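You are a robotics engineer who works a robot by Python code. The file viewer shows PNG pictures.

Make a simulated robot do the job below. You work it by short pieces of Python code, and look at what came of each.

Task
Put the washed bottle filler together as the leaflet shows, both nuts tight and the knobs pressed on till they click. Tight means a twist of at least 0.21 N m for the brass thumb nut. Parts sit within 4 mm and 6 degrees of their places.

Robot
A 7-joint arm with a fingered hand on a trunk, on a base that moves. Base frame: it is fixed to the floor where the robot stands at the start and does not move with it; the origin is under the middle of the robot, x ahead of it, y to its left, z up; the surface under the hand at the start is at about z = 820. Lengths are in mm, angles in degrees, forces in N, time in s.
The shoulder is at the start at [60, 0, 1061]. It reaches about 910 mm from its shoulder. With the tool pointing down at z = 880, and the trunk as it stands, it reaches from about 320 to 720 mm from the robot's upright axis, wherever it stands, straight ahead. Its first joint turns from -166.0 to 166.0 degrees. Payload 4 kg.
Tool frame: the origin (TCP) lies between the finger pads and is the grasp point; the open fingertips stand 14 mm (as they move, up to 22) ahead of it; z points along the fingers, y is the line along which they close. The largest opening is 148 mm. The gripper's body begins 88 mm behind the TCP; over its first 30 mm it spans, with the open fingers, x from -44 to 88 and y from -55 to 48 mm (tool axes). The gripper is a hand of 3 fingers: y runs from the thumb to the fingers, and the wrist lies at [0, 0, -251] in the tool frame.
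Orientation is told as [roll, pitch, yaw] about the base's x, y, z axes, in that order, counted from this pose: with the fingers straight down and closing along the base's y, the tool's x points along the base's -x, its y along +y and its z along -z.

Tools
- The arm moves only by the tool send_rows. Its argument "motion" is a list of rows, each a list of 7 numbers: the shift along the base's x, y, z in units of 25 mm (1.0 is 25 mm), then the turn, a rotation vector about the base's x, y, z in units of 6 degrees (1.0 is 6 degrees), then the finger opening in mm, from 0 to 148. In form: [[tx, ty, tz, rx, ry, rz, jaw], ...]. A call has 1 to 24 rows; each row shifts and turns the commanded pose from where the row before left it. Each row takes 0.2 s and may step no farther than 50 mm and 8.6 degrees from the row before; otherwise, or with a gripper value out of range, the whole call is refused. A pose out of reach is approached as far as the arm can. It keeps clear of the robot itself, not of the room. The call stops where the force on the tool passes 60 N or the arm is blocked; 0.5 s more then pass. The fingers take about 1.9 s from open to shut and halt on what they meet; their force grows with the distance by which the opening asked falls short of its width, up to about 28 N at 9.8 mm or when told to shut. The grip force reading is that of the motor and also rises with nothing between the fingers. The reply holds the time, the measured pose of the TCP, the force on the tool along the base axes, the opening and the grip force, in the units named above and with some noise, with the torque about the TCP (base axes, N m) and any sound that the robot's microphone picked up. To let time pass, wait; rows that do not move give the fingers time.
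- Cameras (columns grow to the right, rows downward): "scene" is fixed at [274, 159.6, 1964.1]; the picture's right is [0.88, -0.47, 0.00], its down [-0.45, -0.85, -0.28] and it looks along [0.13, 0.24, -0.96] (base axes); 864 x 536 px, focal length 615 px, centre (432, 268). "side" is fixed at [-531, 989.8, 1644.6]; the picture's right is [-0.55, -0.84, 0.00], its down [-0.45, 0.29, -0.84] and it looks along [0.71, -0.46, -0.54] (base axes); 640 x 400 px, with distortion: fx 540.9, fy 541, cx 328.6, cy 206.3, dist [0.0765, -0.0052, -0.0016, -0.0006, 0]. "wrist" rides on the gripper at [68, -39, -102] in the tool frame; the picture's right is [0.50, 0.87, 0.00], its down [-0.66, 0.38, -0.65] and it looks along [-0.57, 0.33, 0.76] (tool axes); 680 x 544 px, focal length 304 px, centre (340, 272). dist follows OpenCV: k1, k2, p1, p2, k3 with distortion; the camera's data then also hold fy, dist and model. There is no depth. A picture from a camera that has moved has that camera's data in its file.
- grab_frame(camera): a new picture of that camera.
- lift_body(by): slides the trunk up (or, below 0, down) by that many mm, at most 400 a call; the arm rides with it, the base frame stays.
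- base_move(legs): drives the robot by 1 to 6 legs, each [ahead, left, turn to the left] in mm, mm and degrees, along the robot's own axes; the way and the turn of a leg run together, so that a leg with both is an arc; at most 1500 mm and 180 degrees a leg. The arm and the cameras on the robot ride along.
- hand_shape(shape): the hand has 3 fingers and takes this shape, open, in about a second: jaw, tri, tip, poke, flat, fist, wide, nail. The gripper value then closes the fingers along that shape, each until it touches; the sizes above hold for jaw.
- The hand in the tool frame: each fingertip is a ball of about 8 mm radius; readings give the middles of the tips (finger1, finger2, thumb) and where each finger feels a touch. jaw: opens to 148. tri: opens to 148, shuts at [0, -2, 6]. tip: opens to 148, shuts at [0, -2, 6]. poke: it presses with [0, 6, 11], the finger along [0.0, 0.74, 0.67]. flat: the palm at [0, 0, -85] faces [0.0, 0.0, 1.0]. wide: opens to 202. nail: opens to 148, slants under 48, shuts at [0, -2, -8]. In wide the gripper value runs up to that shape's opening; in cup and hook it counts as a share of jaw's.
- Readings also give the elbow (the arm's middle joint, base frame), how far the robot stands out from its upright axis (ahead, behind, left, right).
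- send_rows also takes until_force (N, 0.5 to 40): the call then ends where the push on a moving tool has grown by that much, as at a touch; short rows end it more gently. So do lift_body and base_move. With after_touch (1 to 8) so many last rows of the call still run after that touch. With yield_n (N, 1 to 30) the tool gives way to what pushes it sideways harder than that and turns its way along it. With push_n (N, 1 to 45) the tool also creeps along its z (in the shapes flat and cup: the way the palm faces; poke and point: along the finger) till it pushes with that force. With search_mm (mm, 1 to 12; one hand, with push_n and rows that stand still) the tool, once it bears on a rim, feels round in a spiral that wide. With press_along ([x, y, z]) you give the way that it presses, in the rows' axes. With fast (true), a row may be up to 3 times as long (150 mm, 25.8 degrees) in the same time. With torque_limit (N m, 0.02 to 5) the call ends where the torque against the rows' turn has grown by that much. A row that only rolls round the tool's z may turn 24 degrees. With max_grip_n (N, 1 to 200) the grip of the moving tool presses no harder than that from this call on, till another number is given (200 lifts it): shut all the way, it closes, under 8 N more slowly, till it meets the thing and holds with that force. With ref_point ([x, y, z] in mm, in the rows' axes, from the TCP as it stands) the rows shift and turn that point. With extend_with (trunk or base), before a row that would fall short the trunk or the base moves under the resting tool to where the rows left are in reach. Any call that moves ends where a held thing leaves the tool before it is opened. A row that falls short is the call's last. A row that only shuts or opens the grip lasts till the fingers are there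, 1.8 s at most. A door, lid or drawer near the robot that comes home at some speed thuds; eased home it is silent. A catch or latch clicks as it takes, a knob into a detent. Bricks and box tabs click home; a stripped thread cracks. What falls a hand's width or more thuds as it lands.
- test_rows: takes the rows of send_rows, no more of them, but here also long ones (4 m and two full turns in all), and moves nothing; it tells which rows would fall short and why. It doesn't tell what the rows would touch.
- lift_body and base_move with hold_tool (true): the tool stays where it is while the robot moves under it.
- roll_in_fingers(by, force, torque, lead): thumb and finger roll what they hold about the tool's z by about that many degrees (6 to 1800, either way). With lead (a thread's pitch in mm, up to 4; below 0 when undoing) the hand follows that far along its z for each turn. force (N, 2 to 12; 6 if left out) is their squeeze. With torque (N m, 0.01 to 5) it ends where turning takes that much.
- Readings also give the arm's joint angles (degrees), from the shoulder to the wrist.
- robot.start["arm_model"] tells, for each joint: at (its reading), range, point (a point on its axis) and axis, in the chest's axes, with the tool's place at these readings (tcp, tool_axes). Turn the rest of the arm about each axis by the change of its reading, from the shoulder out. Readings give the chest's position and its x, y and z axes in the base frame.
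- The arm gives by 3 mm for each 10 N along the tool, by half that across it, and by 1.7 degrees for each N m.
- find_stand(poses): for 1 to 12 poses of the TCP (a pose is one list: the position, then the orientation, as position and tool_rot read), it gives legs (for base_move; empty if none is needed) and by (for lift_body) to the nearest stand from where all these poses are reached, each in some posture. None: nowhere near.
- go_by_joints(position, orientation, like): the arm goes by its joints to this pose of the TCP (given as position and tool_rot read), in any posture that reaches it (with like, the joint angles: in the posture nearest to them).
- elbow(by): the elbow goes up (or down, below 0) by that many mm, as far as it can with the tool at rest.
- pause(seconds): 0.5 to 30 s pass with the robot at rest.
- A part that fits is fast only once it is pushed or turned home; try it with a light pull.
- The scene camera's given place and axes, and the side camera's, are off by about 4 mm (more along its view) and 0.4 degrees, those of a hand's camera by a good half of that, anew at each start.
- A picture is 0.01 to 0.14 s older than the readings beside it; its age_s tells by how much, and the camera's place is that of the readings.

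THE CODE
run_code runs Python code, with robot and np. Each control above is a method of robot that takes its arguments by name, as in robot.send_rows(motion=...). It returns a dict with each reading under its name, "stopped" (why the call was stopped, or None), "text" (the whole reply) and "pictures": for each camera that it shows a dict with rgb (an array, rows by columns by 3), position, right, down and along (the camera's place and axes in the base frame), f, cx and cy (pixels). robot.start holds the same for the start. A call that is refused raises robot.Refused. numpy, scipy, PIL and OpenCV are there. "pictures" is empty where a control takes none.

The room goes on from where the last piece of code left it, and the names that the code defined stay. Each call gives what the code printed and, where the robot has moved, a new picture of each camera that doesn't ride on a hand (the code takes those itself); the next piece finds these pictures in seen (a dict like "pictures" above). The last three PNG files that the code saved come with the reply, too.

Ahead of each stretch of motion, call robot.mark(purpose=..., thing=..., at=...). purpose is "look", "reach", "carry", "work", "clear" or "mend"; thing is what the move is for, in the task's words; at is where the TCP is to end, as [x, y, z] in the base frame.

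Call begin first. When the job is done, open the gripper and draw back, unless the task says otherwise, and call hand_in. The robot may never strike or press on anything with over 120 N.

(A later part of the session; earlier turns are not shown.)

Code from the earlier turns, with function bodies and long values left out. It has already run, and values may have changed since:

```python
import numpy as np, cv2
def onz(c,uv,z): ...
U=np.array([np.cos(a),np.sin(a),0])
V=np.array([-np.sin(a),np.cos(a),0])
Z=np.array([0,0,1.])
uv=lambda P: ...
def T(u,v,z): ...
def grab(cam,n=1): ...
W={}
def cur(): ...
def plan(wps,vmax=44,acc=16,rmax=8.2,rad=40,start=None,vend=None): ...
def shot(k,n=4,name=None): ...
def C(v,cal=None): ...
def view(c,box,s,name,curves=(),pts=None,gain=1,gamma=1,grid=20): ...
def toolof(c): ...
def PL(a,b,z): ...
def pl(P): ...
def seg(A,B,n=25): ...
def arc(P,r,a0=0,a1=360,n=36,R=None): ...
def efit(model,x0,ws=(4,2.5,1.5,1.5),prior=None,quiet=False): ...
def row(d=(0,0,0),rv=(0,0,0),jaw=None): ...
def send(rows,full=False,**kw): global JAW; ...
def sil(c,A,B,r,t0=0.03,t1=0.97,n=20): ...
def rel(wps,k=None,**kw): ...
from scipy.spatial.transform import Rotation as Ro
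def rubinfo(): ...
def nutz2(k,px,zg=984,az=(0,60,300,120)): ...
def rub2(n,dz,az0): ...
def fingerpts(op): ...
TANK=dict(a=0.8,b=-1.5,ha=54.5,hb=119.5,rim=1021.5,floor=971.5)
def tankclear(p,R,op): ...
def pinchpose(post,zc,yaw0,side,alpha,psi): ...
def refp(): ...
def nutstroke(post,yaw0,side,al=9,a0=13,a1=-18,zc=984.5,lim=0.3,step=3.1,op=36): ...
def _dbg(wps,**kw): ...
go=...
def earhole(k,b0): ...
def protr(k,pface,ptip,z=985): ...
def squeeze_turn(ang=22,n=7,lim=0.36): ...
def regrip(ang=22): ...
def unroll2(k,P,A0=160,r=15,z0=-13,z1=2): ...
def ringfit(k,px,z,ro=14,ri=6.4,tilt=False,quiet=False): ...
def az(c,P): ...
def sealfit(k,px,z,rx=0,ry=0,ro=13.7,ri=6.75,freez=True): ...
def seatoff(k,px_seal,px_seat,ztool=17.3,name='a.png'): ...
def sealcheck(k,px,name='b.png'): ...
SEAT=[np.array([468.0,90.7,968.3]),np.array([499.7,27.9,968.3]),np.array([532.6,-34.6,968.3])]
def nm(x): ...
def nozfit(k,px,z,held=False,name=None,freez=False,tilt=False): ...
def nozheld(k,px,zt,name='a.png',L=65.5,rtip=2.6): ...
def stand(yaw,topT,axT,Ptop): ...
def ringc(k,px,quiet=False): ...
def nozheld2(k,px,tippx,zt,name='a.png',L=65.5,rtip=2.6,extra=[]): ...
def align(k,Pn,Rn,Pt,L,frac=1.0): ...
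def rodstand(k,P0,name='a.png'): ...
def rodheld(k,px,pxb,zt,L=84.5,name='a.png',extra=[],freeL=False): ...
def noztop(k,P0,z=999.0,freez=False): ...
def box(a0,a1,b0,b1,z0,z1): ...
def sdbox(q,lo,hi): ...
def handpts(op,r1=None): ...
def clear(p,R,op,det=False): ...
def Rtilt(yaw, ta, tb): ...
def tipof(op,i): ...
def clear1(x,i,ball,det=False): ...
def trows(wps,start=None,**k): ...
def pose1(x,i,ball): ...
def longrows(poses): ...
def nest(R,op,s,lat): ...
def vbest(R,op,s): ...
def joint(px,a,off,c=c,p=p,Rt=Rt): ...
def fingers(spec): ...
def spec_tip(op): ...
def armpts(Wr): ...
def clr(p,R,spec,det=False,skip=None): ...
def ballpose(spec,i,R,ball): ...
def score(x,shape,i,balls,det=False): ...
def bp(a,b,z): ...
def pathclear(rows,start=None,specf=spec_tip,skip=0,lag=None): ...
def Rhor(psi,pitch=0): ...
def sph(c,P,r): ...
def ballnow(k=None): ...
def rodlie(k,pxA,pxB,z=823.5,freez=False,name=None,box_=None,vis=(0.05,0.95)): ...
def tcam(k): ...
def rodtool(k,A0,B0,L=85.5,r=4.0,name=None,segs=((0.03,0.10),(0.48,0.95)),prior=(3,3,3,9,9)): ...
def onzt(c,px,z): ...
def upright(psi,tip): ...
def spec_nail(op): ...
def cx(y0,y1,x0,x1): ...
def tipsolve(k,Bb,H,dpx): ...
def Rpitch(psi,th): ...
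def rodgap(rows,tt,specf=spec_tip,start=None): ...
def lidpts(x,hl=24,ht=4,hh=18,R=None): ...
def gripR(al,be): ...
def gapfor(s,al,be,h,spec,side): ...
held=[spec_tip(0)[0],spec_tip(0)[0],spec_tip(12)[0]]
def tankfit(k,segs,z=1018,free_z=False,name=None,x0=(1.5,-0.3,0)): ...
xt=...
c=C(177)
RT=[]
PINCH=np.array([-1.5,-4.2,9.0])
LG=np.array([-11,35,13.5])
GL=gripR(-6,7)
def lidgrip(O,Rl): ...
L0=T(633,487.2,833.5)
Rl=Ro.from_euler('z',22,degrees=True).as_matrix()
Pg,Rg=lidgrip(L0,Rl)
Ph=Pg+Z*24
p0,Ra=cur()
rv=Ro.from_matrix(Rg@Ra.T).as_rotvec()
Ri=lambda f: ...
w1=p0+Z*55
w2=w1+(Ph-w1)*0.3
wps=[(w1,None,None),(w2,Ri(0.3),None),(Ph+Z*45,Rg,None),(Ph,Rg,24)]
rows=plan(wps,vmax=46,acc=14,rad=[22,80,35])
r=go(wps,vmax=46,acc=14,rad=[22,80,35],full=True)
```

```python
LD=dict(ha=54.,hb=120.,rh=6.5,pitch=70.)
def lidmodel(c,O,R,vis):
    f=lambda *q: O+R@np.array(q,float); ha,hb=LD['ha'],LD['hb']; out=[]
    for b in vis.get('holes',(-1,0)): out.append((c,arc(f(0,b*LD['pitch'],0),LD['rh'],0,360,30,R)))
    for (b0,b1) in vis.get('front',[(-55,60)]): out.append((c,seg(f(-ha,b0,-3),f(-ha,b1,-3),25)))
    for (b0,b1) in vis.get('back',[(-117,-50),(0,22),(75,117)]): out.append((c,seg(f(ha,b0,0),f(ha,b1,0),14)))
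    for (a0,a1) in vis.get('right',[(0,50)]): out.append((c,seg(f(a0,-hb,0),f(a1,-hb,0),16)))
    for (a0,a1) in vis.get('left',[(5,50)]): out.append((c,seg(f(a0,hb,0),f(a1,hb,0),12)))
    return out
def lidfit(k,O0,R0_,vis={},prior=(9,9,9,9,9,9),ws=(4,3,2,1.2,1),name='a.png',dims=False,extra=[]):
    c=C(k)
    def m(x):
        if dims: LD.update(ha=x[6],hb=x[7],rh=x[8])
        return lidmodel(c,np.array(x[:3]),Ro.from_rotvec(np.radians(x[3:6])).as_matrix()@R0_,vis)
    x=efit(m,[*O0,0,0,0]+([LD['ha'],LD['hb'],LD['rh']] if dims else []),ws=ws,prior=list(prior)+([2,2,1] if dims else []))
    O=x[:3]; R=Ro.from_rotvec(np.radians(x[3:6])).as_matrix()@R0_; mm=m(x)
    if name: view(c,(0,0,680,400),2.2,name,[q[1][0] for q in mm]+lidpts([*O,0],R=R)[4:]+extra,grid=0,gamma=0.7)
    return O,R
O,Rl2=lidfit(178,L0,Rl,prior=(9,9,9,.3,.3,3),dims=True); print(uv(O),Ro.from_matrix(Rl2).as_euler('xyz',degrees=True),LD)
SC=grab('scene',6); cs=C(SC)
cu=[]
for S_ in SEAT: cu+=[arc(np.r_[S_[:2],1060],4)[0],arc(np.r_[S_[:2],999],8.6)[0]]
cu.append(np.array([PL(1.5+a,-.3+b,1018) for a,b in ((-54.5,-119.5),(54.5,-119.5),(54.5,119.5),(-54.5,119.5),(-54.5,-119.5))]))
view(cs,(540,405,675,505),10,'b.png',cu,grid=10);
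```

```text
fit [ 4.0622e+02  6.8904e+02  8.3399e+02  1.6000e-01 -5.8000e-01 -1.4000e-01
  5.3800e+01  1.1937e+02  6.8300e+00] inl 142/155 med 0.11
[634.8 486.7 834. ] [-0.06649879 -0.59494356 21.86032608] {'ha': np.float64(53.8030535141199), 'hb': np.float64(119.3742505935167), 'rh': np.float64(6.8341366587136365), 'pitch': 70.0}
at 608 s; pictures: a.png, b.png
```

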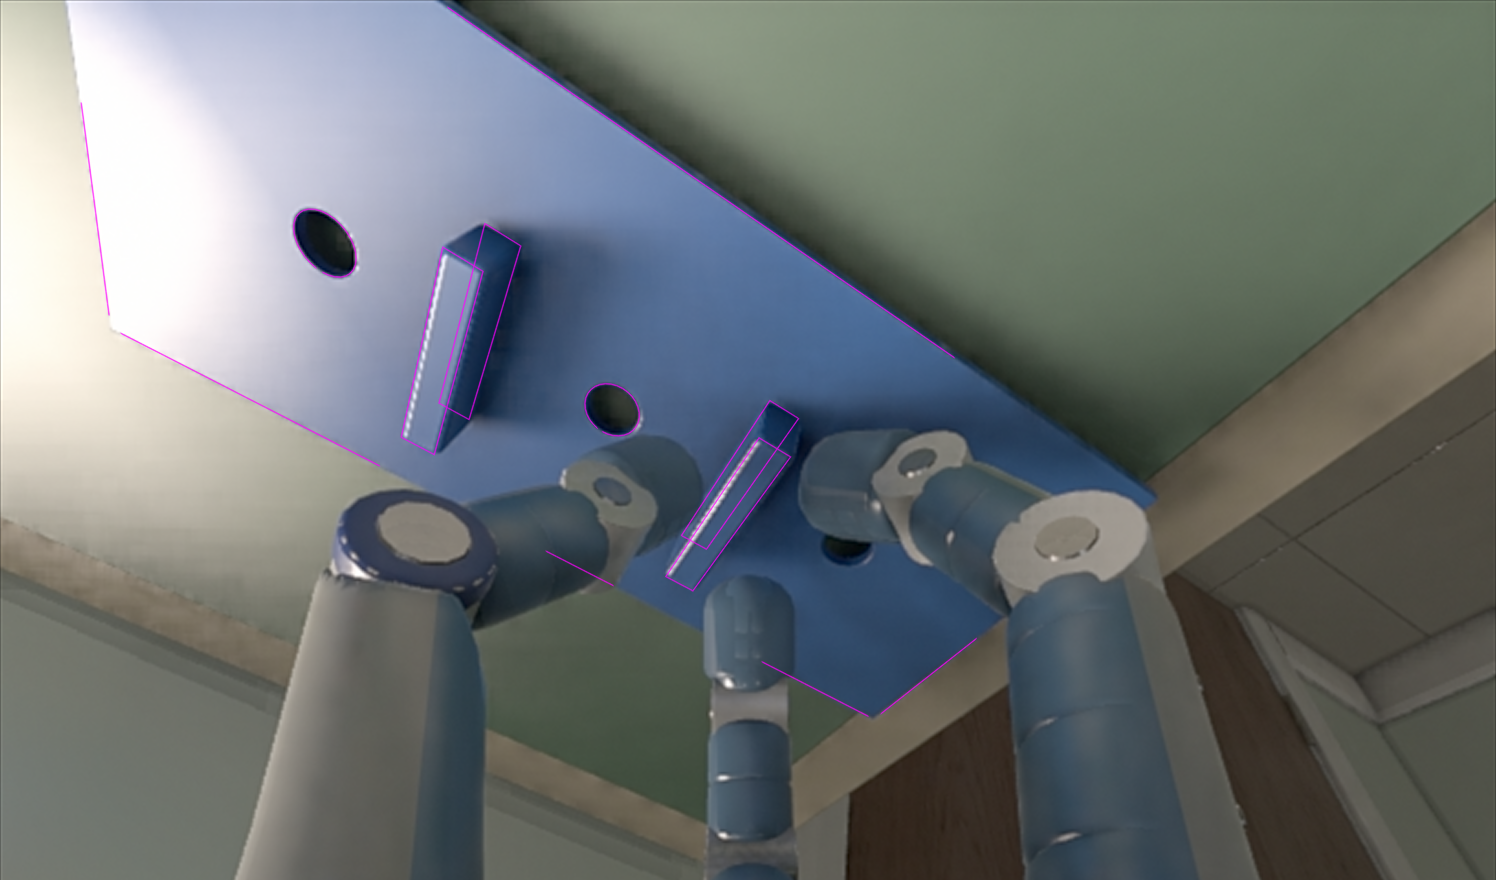

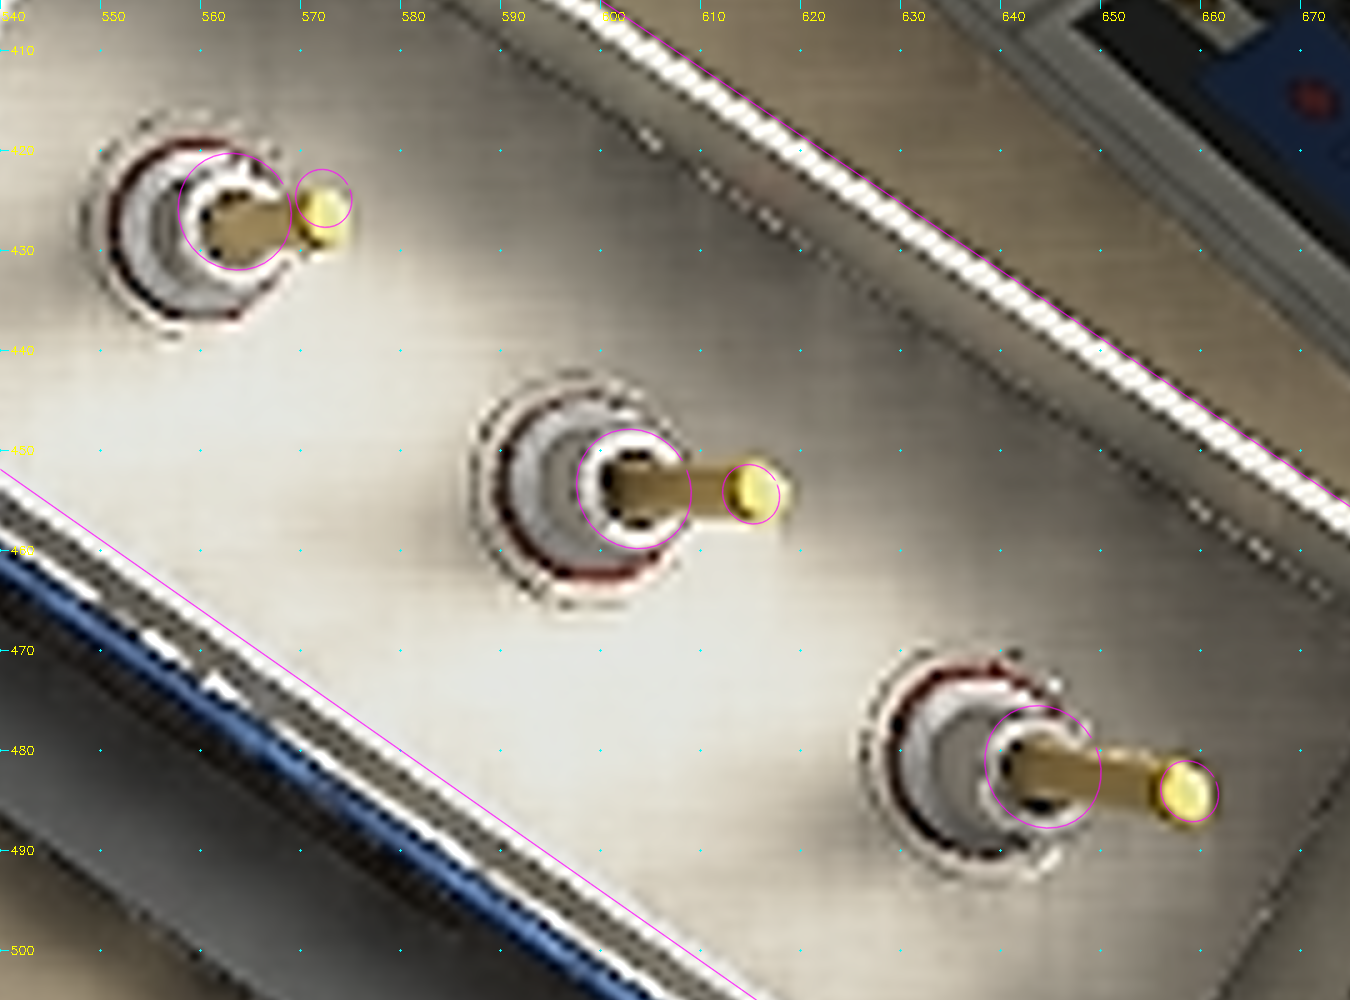

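```python
def lidmodel(c,O,R,vis):
    f=lambda *q: O+R@np.array(q,float); ha,hb=LD['ha'],LD['hb']; out=[]
    for b in vis.get('holes',(-1,0)): out.append((c,arc(f(0,b*LD['pitch'],0),LD['rh'],0,360,30,R)))
    for (b0,b1) in vis.get('front',[(-55,60)]): out.append((c,seg(f(-ha,b0,0),f(-ha,b1,0),25)))
    for (b0,b1) in vis.get('back',[(-117,-50),(0,22),(75,117)]): out.append((c,seg(f(ha,b0,0),f(ha,b1,0),14)))
    for (a0,a1) in vis.get('right',[(0,50)]): out.append((c,seg(f(a0,-hb,0),f(a1,-hb,0),16)))
    for (a0,a1) in vis.get('left',[(5,50)]): out.append((c,seg(f(a0,hb,0),f(a1,hb,0),12)))
    return out
LD.update(ha=54.3,hb=119.4)
O,Rl2=lidfit(178,O,Rl,prior=(9,9,9,.3,.3,3),dims=True,ws=(2,1.2,1,1),name=None); print(uv(O),Ro.from_matrix(Rl2).as_euler('xyz',degrees=True),LD)
Pg,Rg=lidgrip(O,Rl2); p,Rt=toolof(W[178]); print(Pg-p,np.degrees(Ro.from_matrix(Rg@Rt.T).as_rotvec()))
if np.linalg.norm((Pg-p)[:2])<5 and abs((Pg-p)[2]+24)<4:
    r=rel([(Pg+Z*13,Rg,None),(Pg,Rg,None)],178,vmax=10,acc=4,rad=4)
    shot(179,name='w.png')
    O3,Rl3=lidfit(179,O,Rl2,prior=(9,9,9,.5,.5,3),vis=dict(holes=(-1,),back=[(-117,-60),(85,117)],right=[(15,50)],left=[(25,50)]))
    p,Rt=toolof(W[179]); print('pinch in lid',Rl3.T@(p+Rt@PINCH-O3))
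```

```text
fit [ 4.0612e+02  6.8901e+02  8.3402e+02 -7.0000e-02 -5.0000e-02 -1.3000e-01
  5.4630e+01  1.1953e+02  6.8500e+00] inl 141/155 med 0.09
[634.7 486.7 834. ] [-8.56927956e-02 -1.81298876e-02  2.18680673e+01] {'ha': np.float64(54.634925883075475), 'hb': np.float64(119.5317868816589), 'rh': np.float64(6.848793330248521), 'pitch': 70.0}
[  1.6560101    1.51920414 -24.296744  ] [ 0.01854234 -0.12364623 -0.09323484]
t 609.4 stop None pos [378.4, 722.4, 855.8] uv [621.5 528.  855.8] rot [-7.0, -5.9, 22.3] F [-0.4, 0.0, -0.5] M [-0.01, -0.02, 0.01] w 23.2 g 0.1
    {"joints allow a turn about the tool's z of": [240.0, -140.0]}
fit [ 4.0577e+02  6.8856e+02  8.3349e+02  1.4000e-01 -7.0000e-02  4.0000e-02] inl 85/111 med 0.12
pinch in lid [-11.62017914  35.98696993  14.12821028]
at 609 s; pictures: scene, side, w.png, a.png
```

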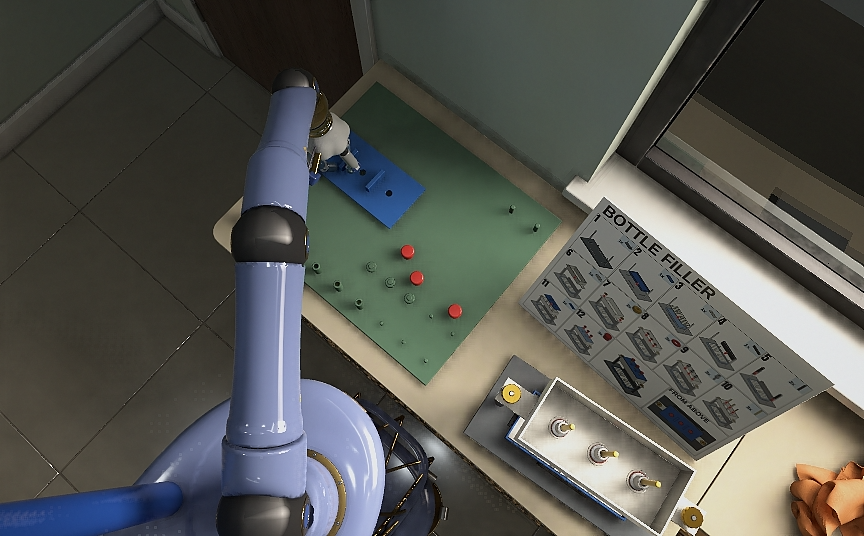

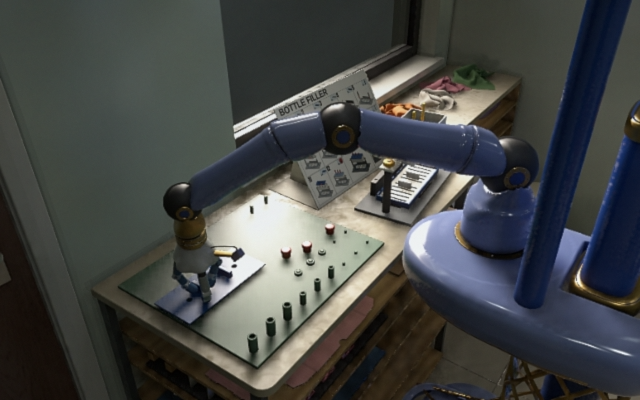

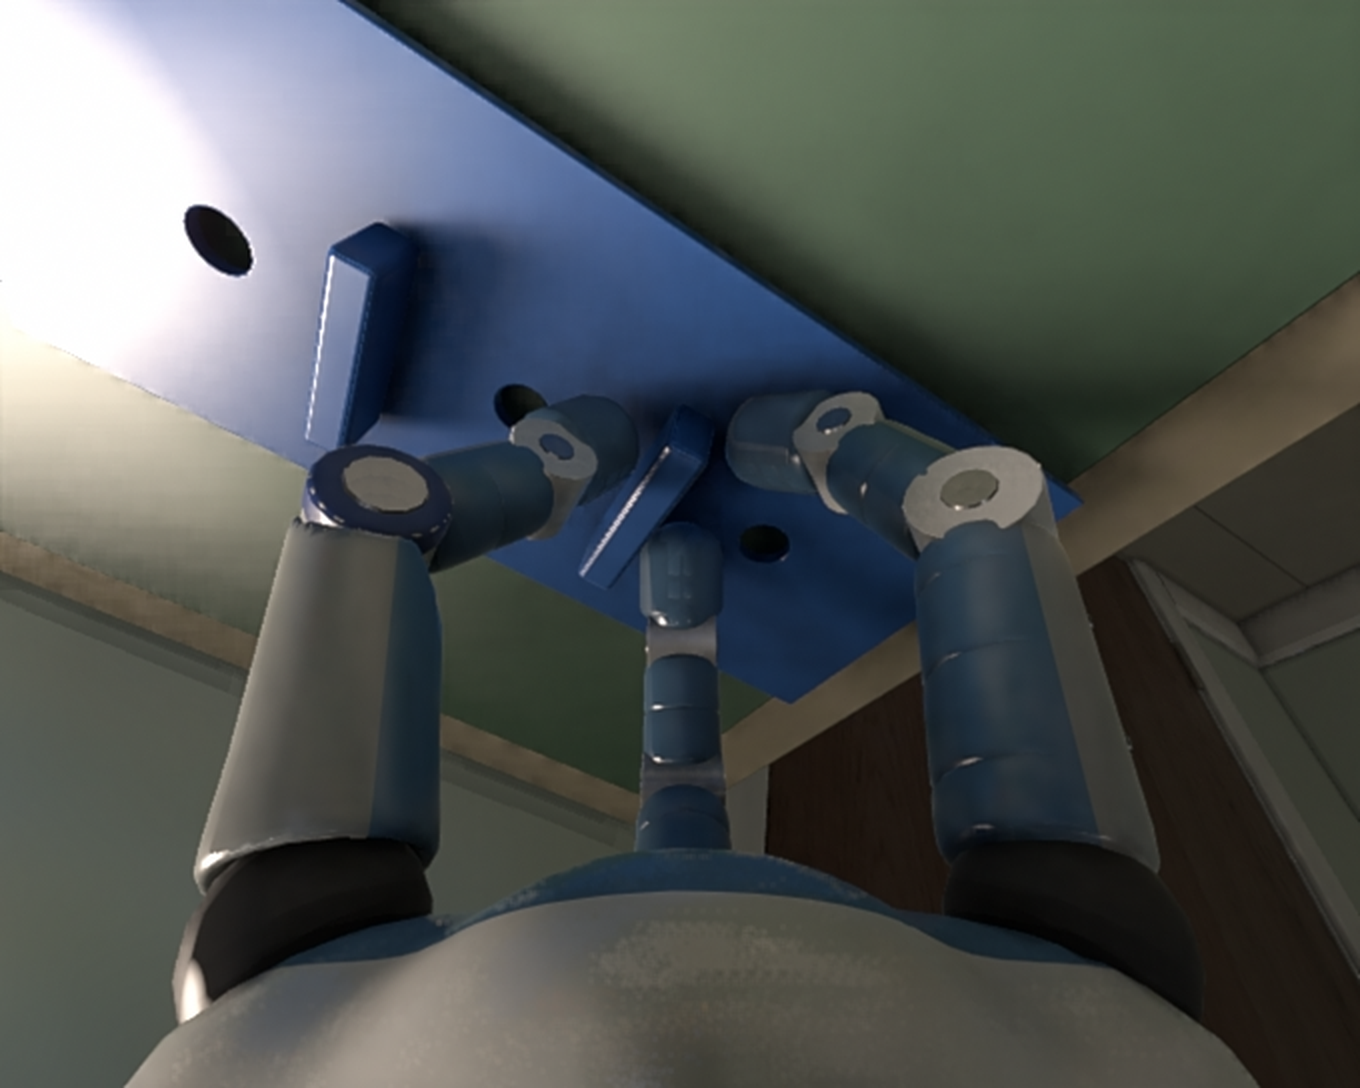

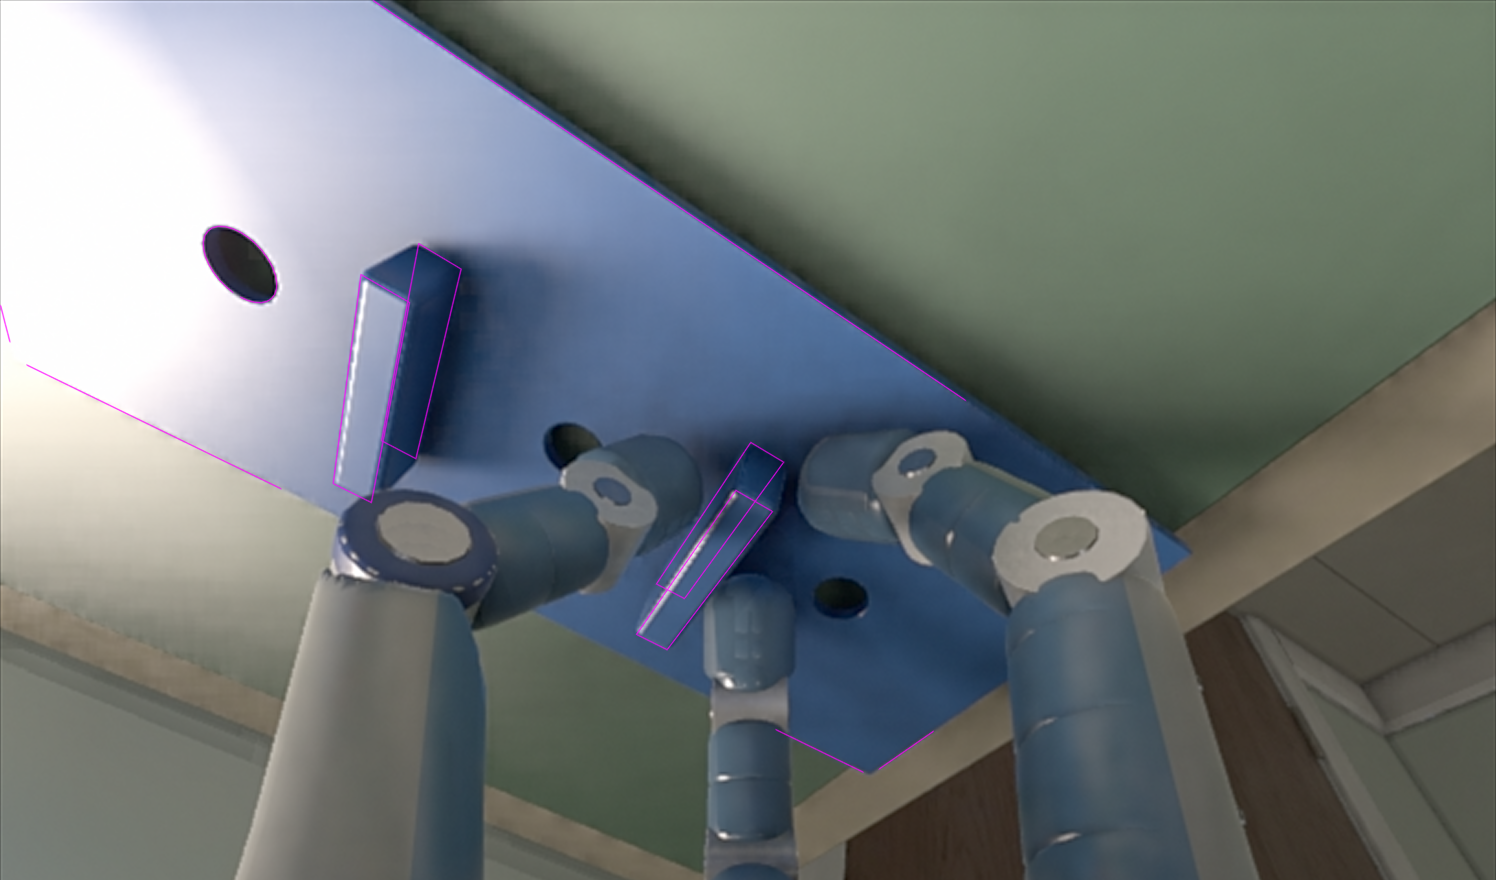

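```python
r=send([row(U*0.7-V*0.9-Z*1.6)],until_force=2)
r=send([row(jaw=0)],max_grip_n=20); print(r['fingertips'])
shot(180,name='w.png')
VIS=dict(holes=(-1,1),back=[(-117,-60),(85,117)],right=[],left=[(25,50)],front=[(-45,60)])
O4,Rl4=lidfit(180,O3,Rl3,prior=(9,9,9,3,3,5),vis=VIS,ws=(6,4,3,2,1.2,1))
p,Rt=toolof(W[180]); print('pinch in lid',Rl4.T@(p+Rt@PINCH-O4),Ro.from_matrix(Rl4).as_euler('xyz',degrees=True))
```

```text
t 610.4 stop stopped in row 1: the force on the tool changed by as much as was asked; the commanded pose now lies on the row's line, as far along as the tool got pos [378.2, 721.7, 855.8] uv [621.  527.5 855.8] rot [-6.9, -5.9, 22.3] F [0.1, 0.4, 1.0] M [0.01, 0.01, 0.0] w 24.2 g 0.0
    {'touch': [[14.4, 13.3, 15.0], None, None], "joints allow a turn about the tool's z of": [240.0, -140.0], 'stopped in row 1': "the force on the tool changed by as much as was asked; the commanded pose now lies on the row's line, as far along as the tool got"}
t 611.3 stop None pos [379.4, 721.3, 855.4] uv [622.  526.7 855.4] rot [-7.0, -5.8, 22.3] F [0.0, 0.5, -0.6] M [0.05, 0.01, -0.01] w 12.6 g 19.7
    {'mean force': [-0.26, -0.2, 0.71], 'touch': [[3.8, 3.4, 5.6], [-3.9, 2.8, 6.0], [0.4, -8.7, 5.6]], "joints allow a turn about the tool's z of": [240.0, -140.0]}
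[[5.8, 6.3, 2.6], [-6.2, 6.9, 2.9], [0.3, -13.5, 6.1]]
fit [ 4.0583e+02  6.8808e+02  8.3318e+02 -1.3000e-01  1.9000e-01 -1.1000e-01] inl 112/125 med 0.15
pinch in lid [-11.75975984  35.1208525   13.27896291] [-0.02635625  0.08867028 21.80359164]
at 611 s; pictures: scene, side, w.png, a.png
```

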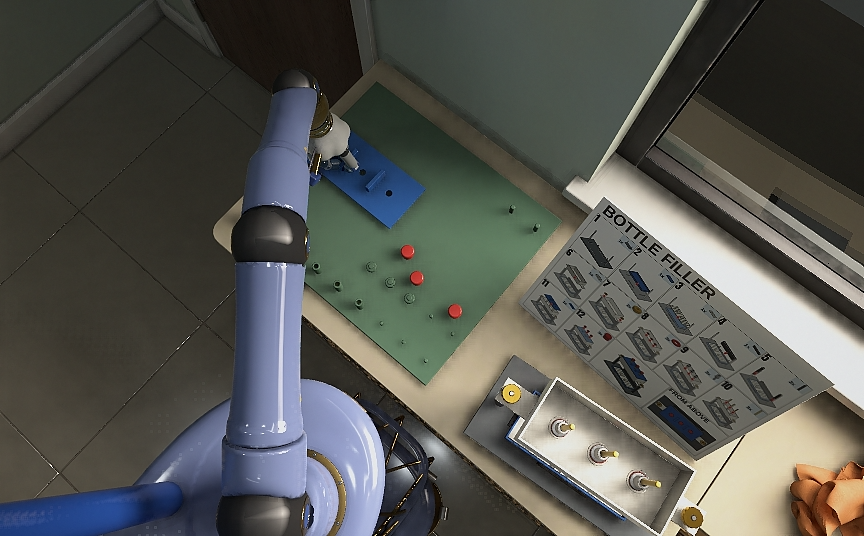

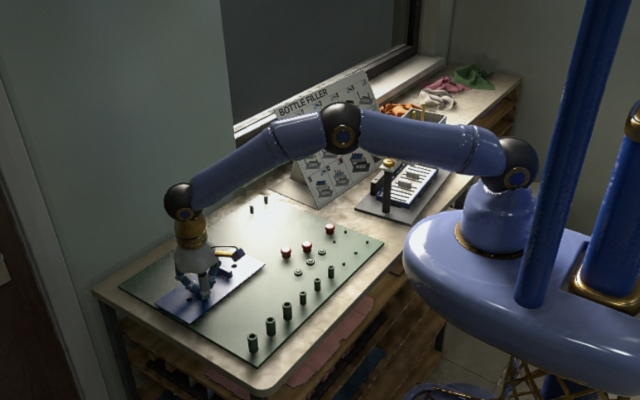

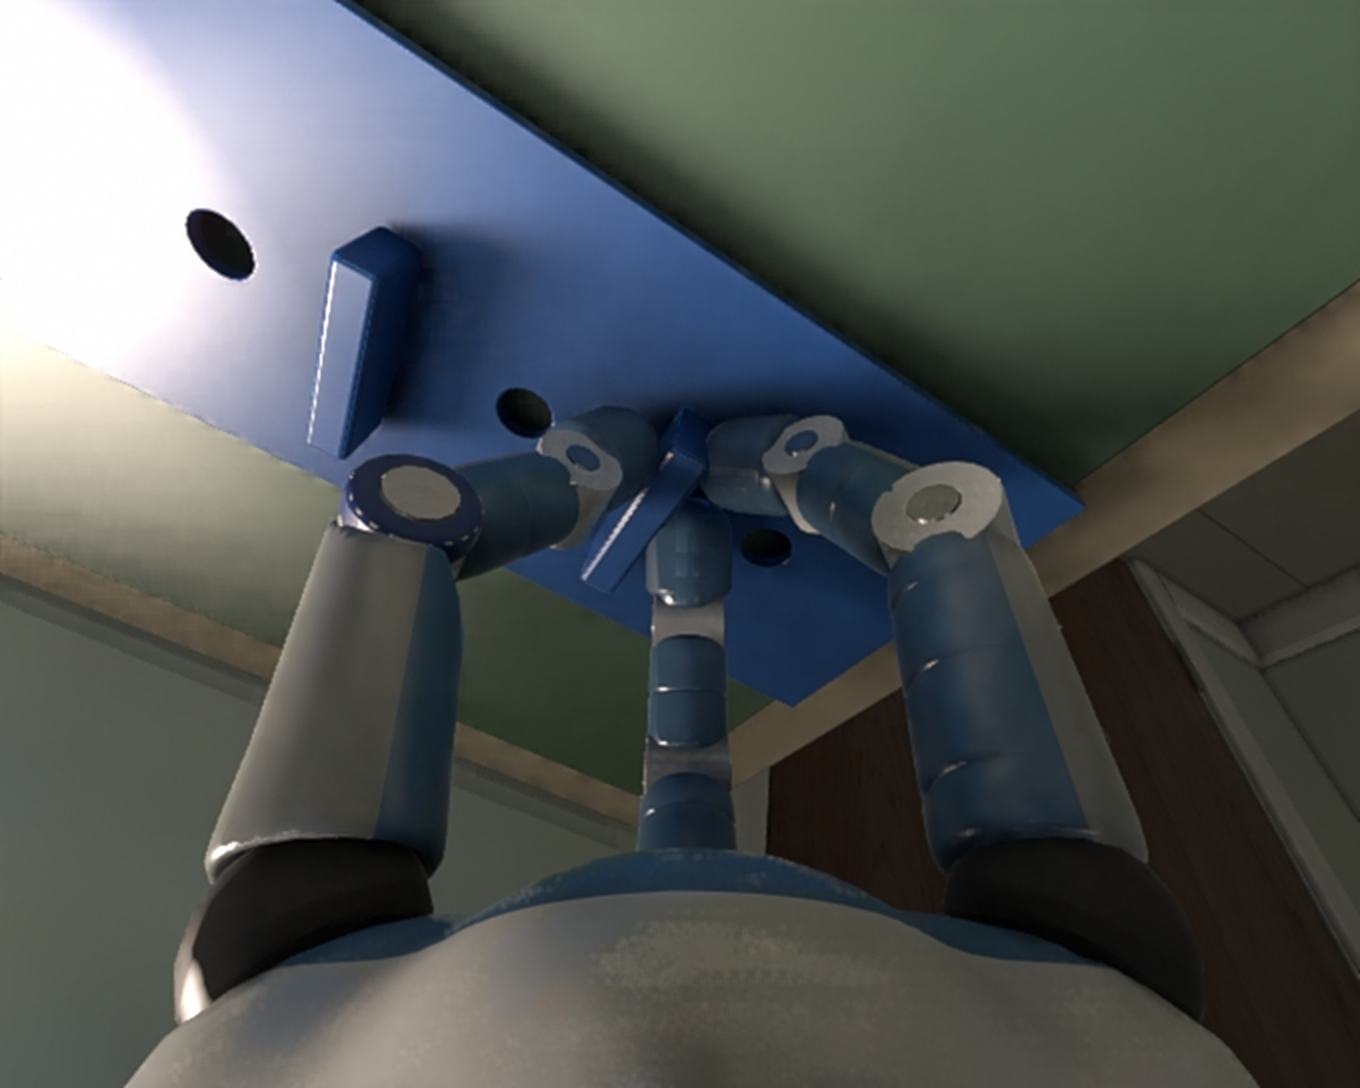

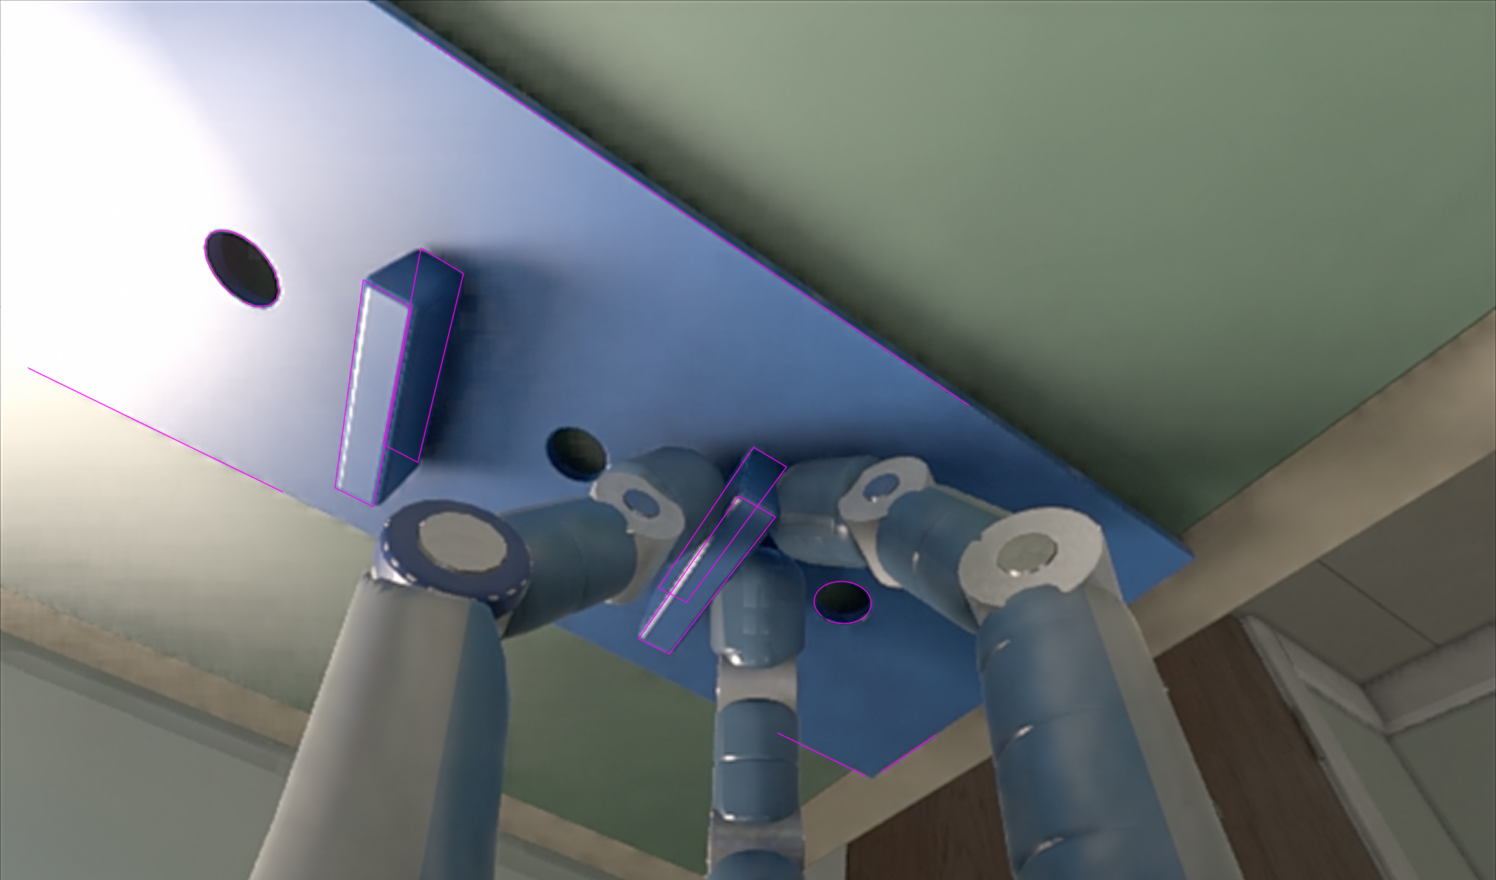

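```python
p,Rt=toolof(W[180]); LO_t=Rt.T@(O4-p); LR_t=Rt.T@Rl4
Rtank=Ro.from_euler('z',27,degrees=True).as_matrix()
def lidpose(O,Rl): R=Rl@LR_t.T; return O-R@LO_t,R
Pseat,_=lidpose(PL(1.5,-0.3,1021),Rtank)
robot.mark(purpose='carry',thing='lid',at=[float(x) for x in Pseat])
p0,_=cur(); r=go([(p0+Z*35,None,None)],vmax=14,acc=4); print(r['fingertips'])
shot(181); p,Rt=toolof(W[181])
VIS=dict(holes=(-1,0,1),back=[(-117,-60),(85,117)],right=[],left=[(25,50)],front=[(-45,60)])
O5,Rl5=lidfit(181,p+Rt@LO_t,Rt@LR_t,prior=(9,9,9,5,5,5),vis=VIS,ws=(9,6,4,3,2,1.2,1))
print('pinch in lid',Rl5.T@(p+Rt@PINCH-O5),Ro.from_matrix(Rl5).as_euler('xyz',degrees=True))
```

```text
t 612.9 stop None pos [379.0, 722.5, 890.2] uv [622.1 527.9 890.2] rot [-7.2, -6.0, 22.2] F [-0.1, -0.5, 0.1] M [0.03, 0.05, 0.01] w 11.5 g 20.0
    {'touch': [None, None, [0.1, -7.7, 4.6]], "joints allow a turn about the tool's z of": [240.0, -140.0]}
[[5.8, 7.0, 2.9], [-6.2, 6.9, 2.9], [0.4, -13.2, 6.1]]
fit [ 4.0587e+02  6.8970e+02  8.6991e+02 -1.1800e+00  9.1000e-01 -3.8000e-01] inl 123/155 med 0.12
pinch in lid [-11.63108495  34.51063817  12.45659815] [-0.93150492  1.13097084 21.42437501]
at 613 s; pictures: scene, side, a.png
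```

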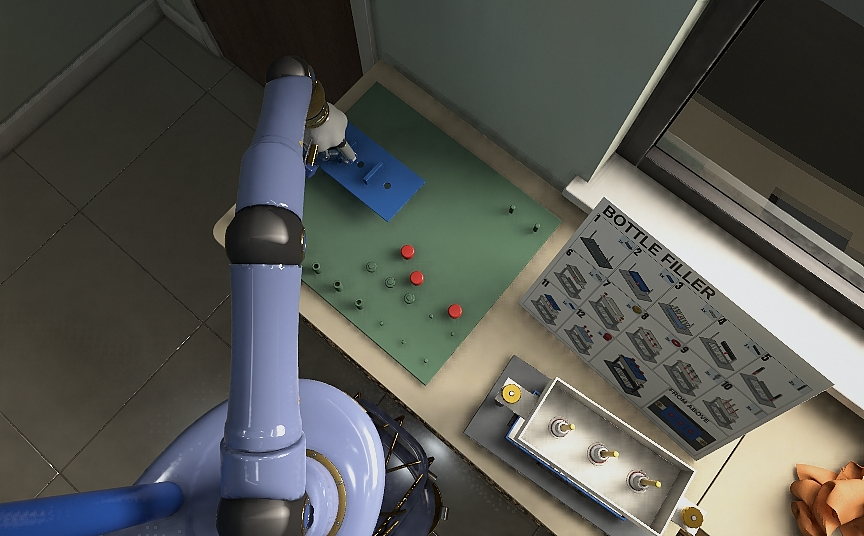

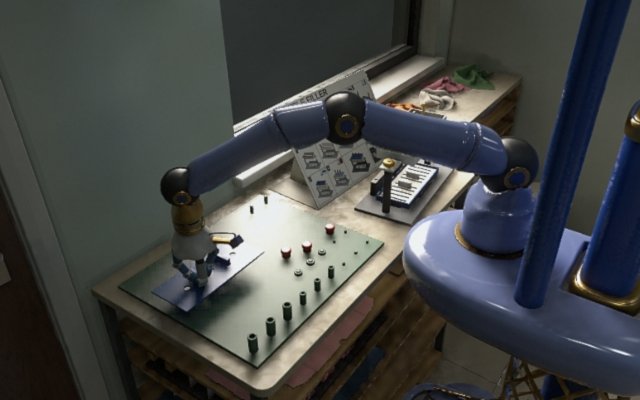

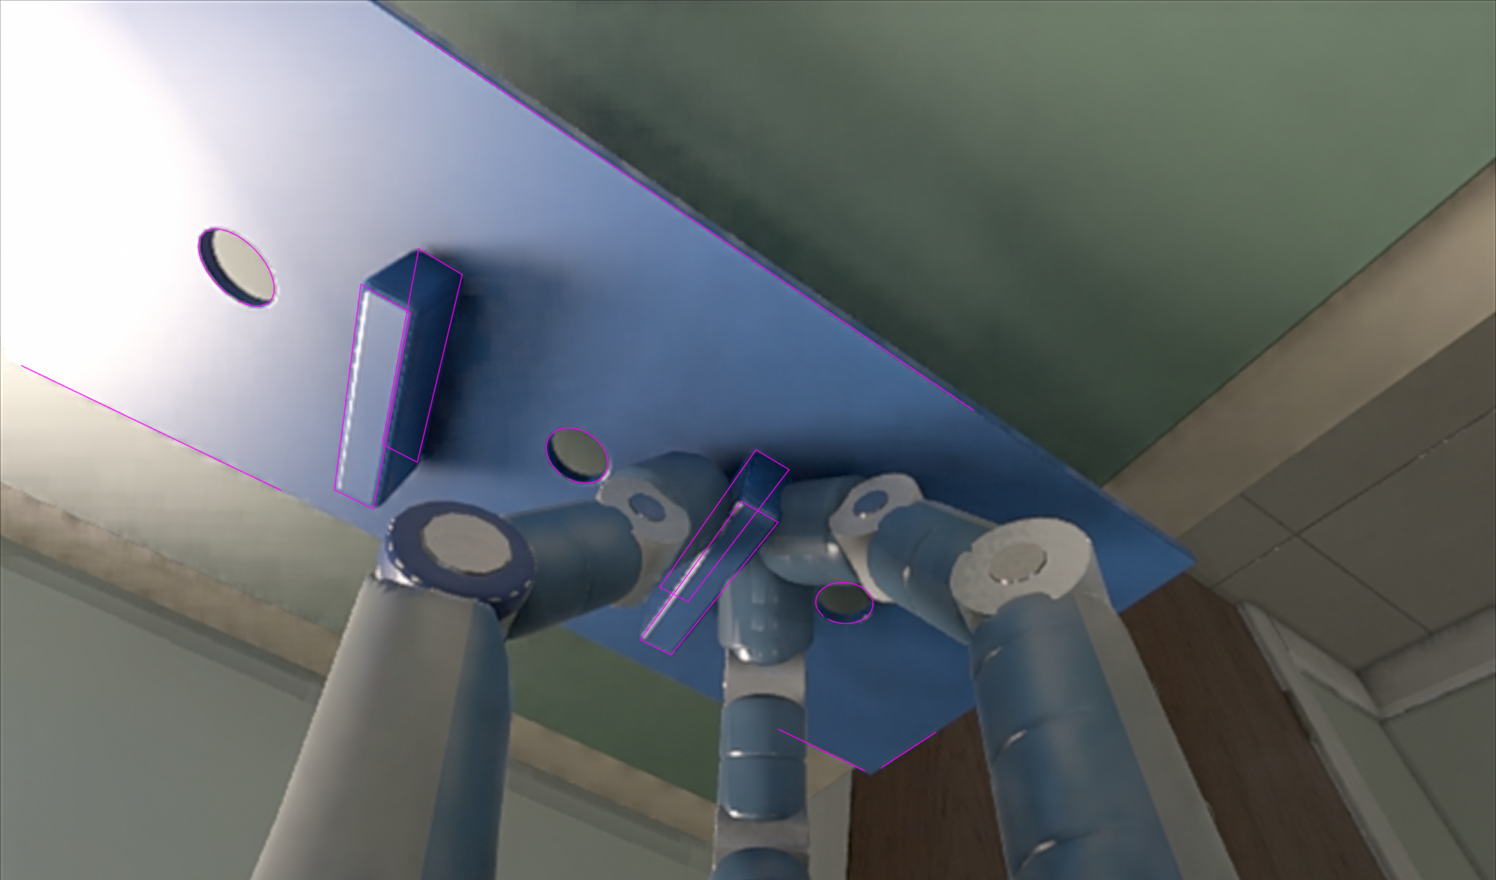

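```python
LO_t=Rt.T@(O5-p); LR_t=Rt.T@Rl5; print(pl(O5))
Ph,Rh=lidpose(PL(0.9,-1.2,1074),Rtank); p0,Ra=cur()
P1,_=lidpose(PL(85,350,1075),Rtank); P2,_=lidpose(PL(0.9,-1.2,1096),Rtank)
wps=[(P1,Rh,None),(P2,Rh,None),(Ph,Rh,None)]
rows=plan(wps,vmax=40,acc=8,rad=[120,16]); pp=p0.copy()
for q in rows: pp=pp+25*np.array(q[:3]); print(pl(pp+Rh@LO_t).round(0).astype(int),end='')
print()
r=go(wps,vmax=40,acc=8,rad=[120,16])
if r is not None:
    print(r['fingertips']); shot(182,name='w.png'); p,Rt=toolof(W[182])
    O6,Rl6=lidfit(182,p+Rt@LO_t,Rt@LR_t,prior=(9,9,9,5,5,5),vis=VIS,ws=(9,6,4,3,2,1.2,1),extra=[np.array([PL(1.5+a,-.3+b,1018) for a,b in ((-54.5,-119.5),(-54.5,119.5),(0,119.5))])]+[arc(np.r_[S_[:2],1060],4)[0] for S_ in SEAT])
    print('lid',pl(O6),'pinch in lid',Rl6.T@(p+Rt@PINCH-O6),Ro.from_matrix(Rtank.T@Rl6).as_euler('xyz',degrees=True))
```

```text
[217.54 631.38 869.91]
[221 629 872][216 619 880][208 604 891][198 582 907][185 555 926][170 526 948][156 497 969][142 468 990][ 128  439 1011][ 114  408 1030][ 101  376 1047][  89  342 1061][  77  307 1071][  67  271 1078][  57  233 1082][  48  196 1084][  39  159 1086][  30  121 1089][  21   84 1091][  13   48 1093][   6   21 1095][   1    1 1092][   1   -1 1079][   1   -1 1074]
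t 618.1 stop None pos [470.2, 54.6, 1094.3] uv [ 456.4 -125.5 1094.3] rot [-6.3, -7.3, 27.6] F [0.1, -0.2, -0.9] M [0.06, 0.08, 0.01] w 11.5 g 19.7
    {'touch': [None, None, [0.9, -8.4, 4.1]], "joints allow a turn about the tool's z of": [360.0, -30.0]}
[[5.8, 7.0, 2.9], [-4.7, 7.4, 4.1], [0.4, -13.2, 6.1]]
fit [ 4.99980e+02  2.60700e+01  1.07431e+03 -1.90000e+00  1.84000e+00
 -1.80000e-01] inl 145/155 med 0.09
lid [ 1.10000e-01 -2.65000e+00  1.07431e+03] pinch in lid [-12.10967825  34.4979787   12.87839712] [-0.75068383  2.39148607 -0.26303847]
at 618 s; pictures: scene, side, w.png, a.png
```

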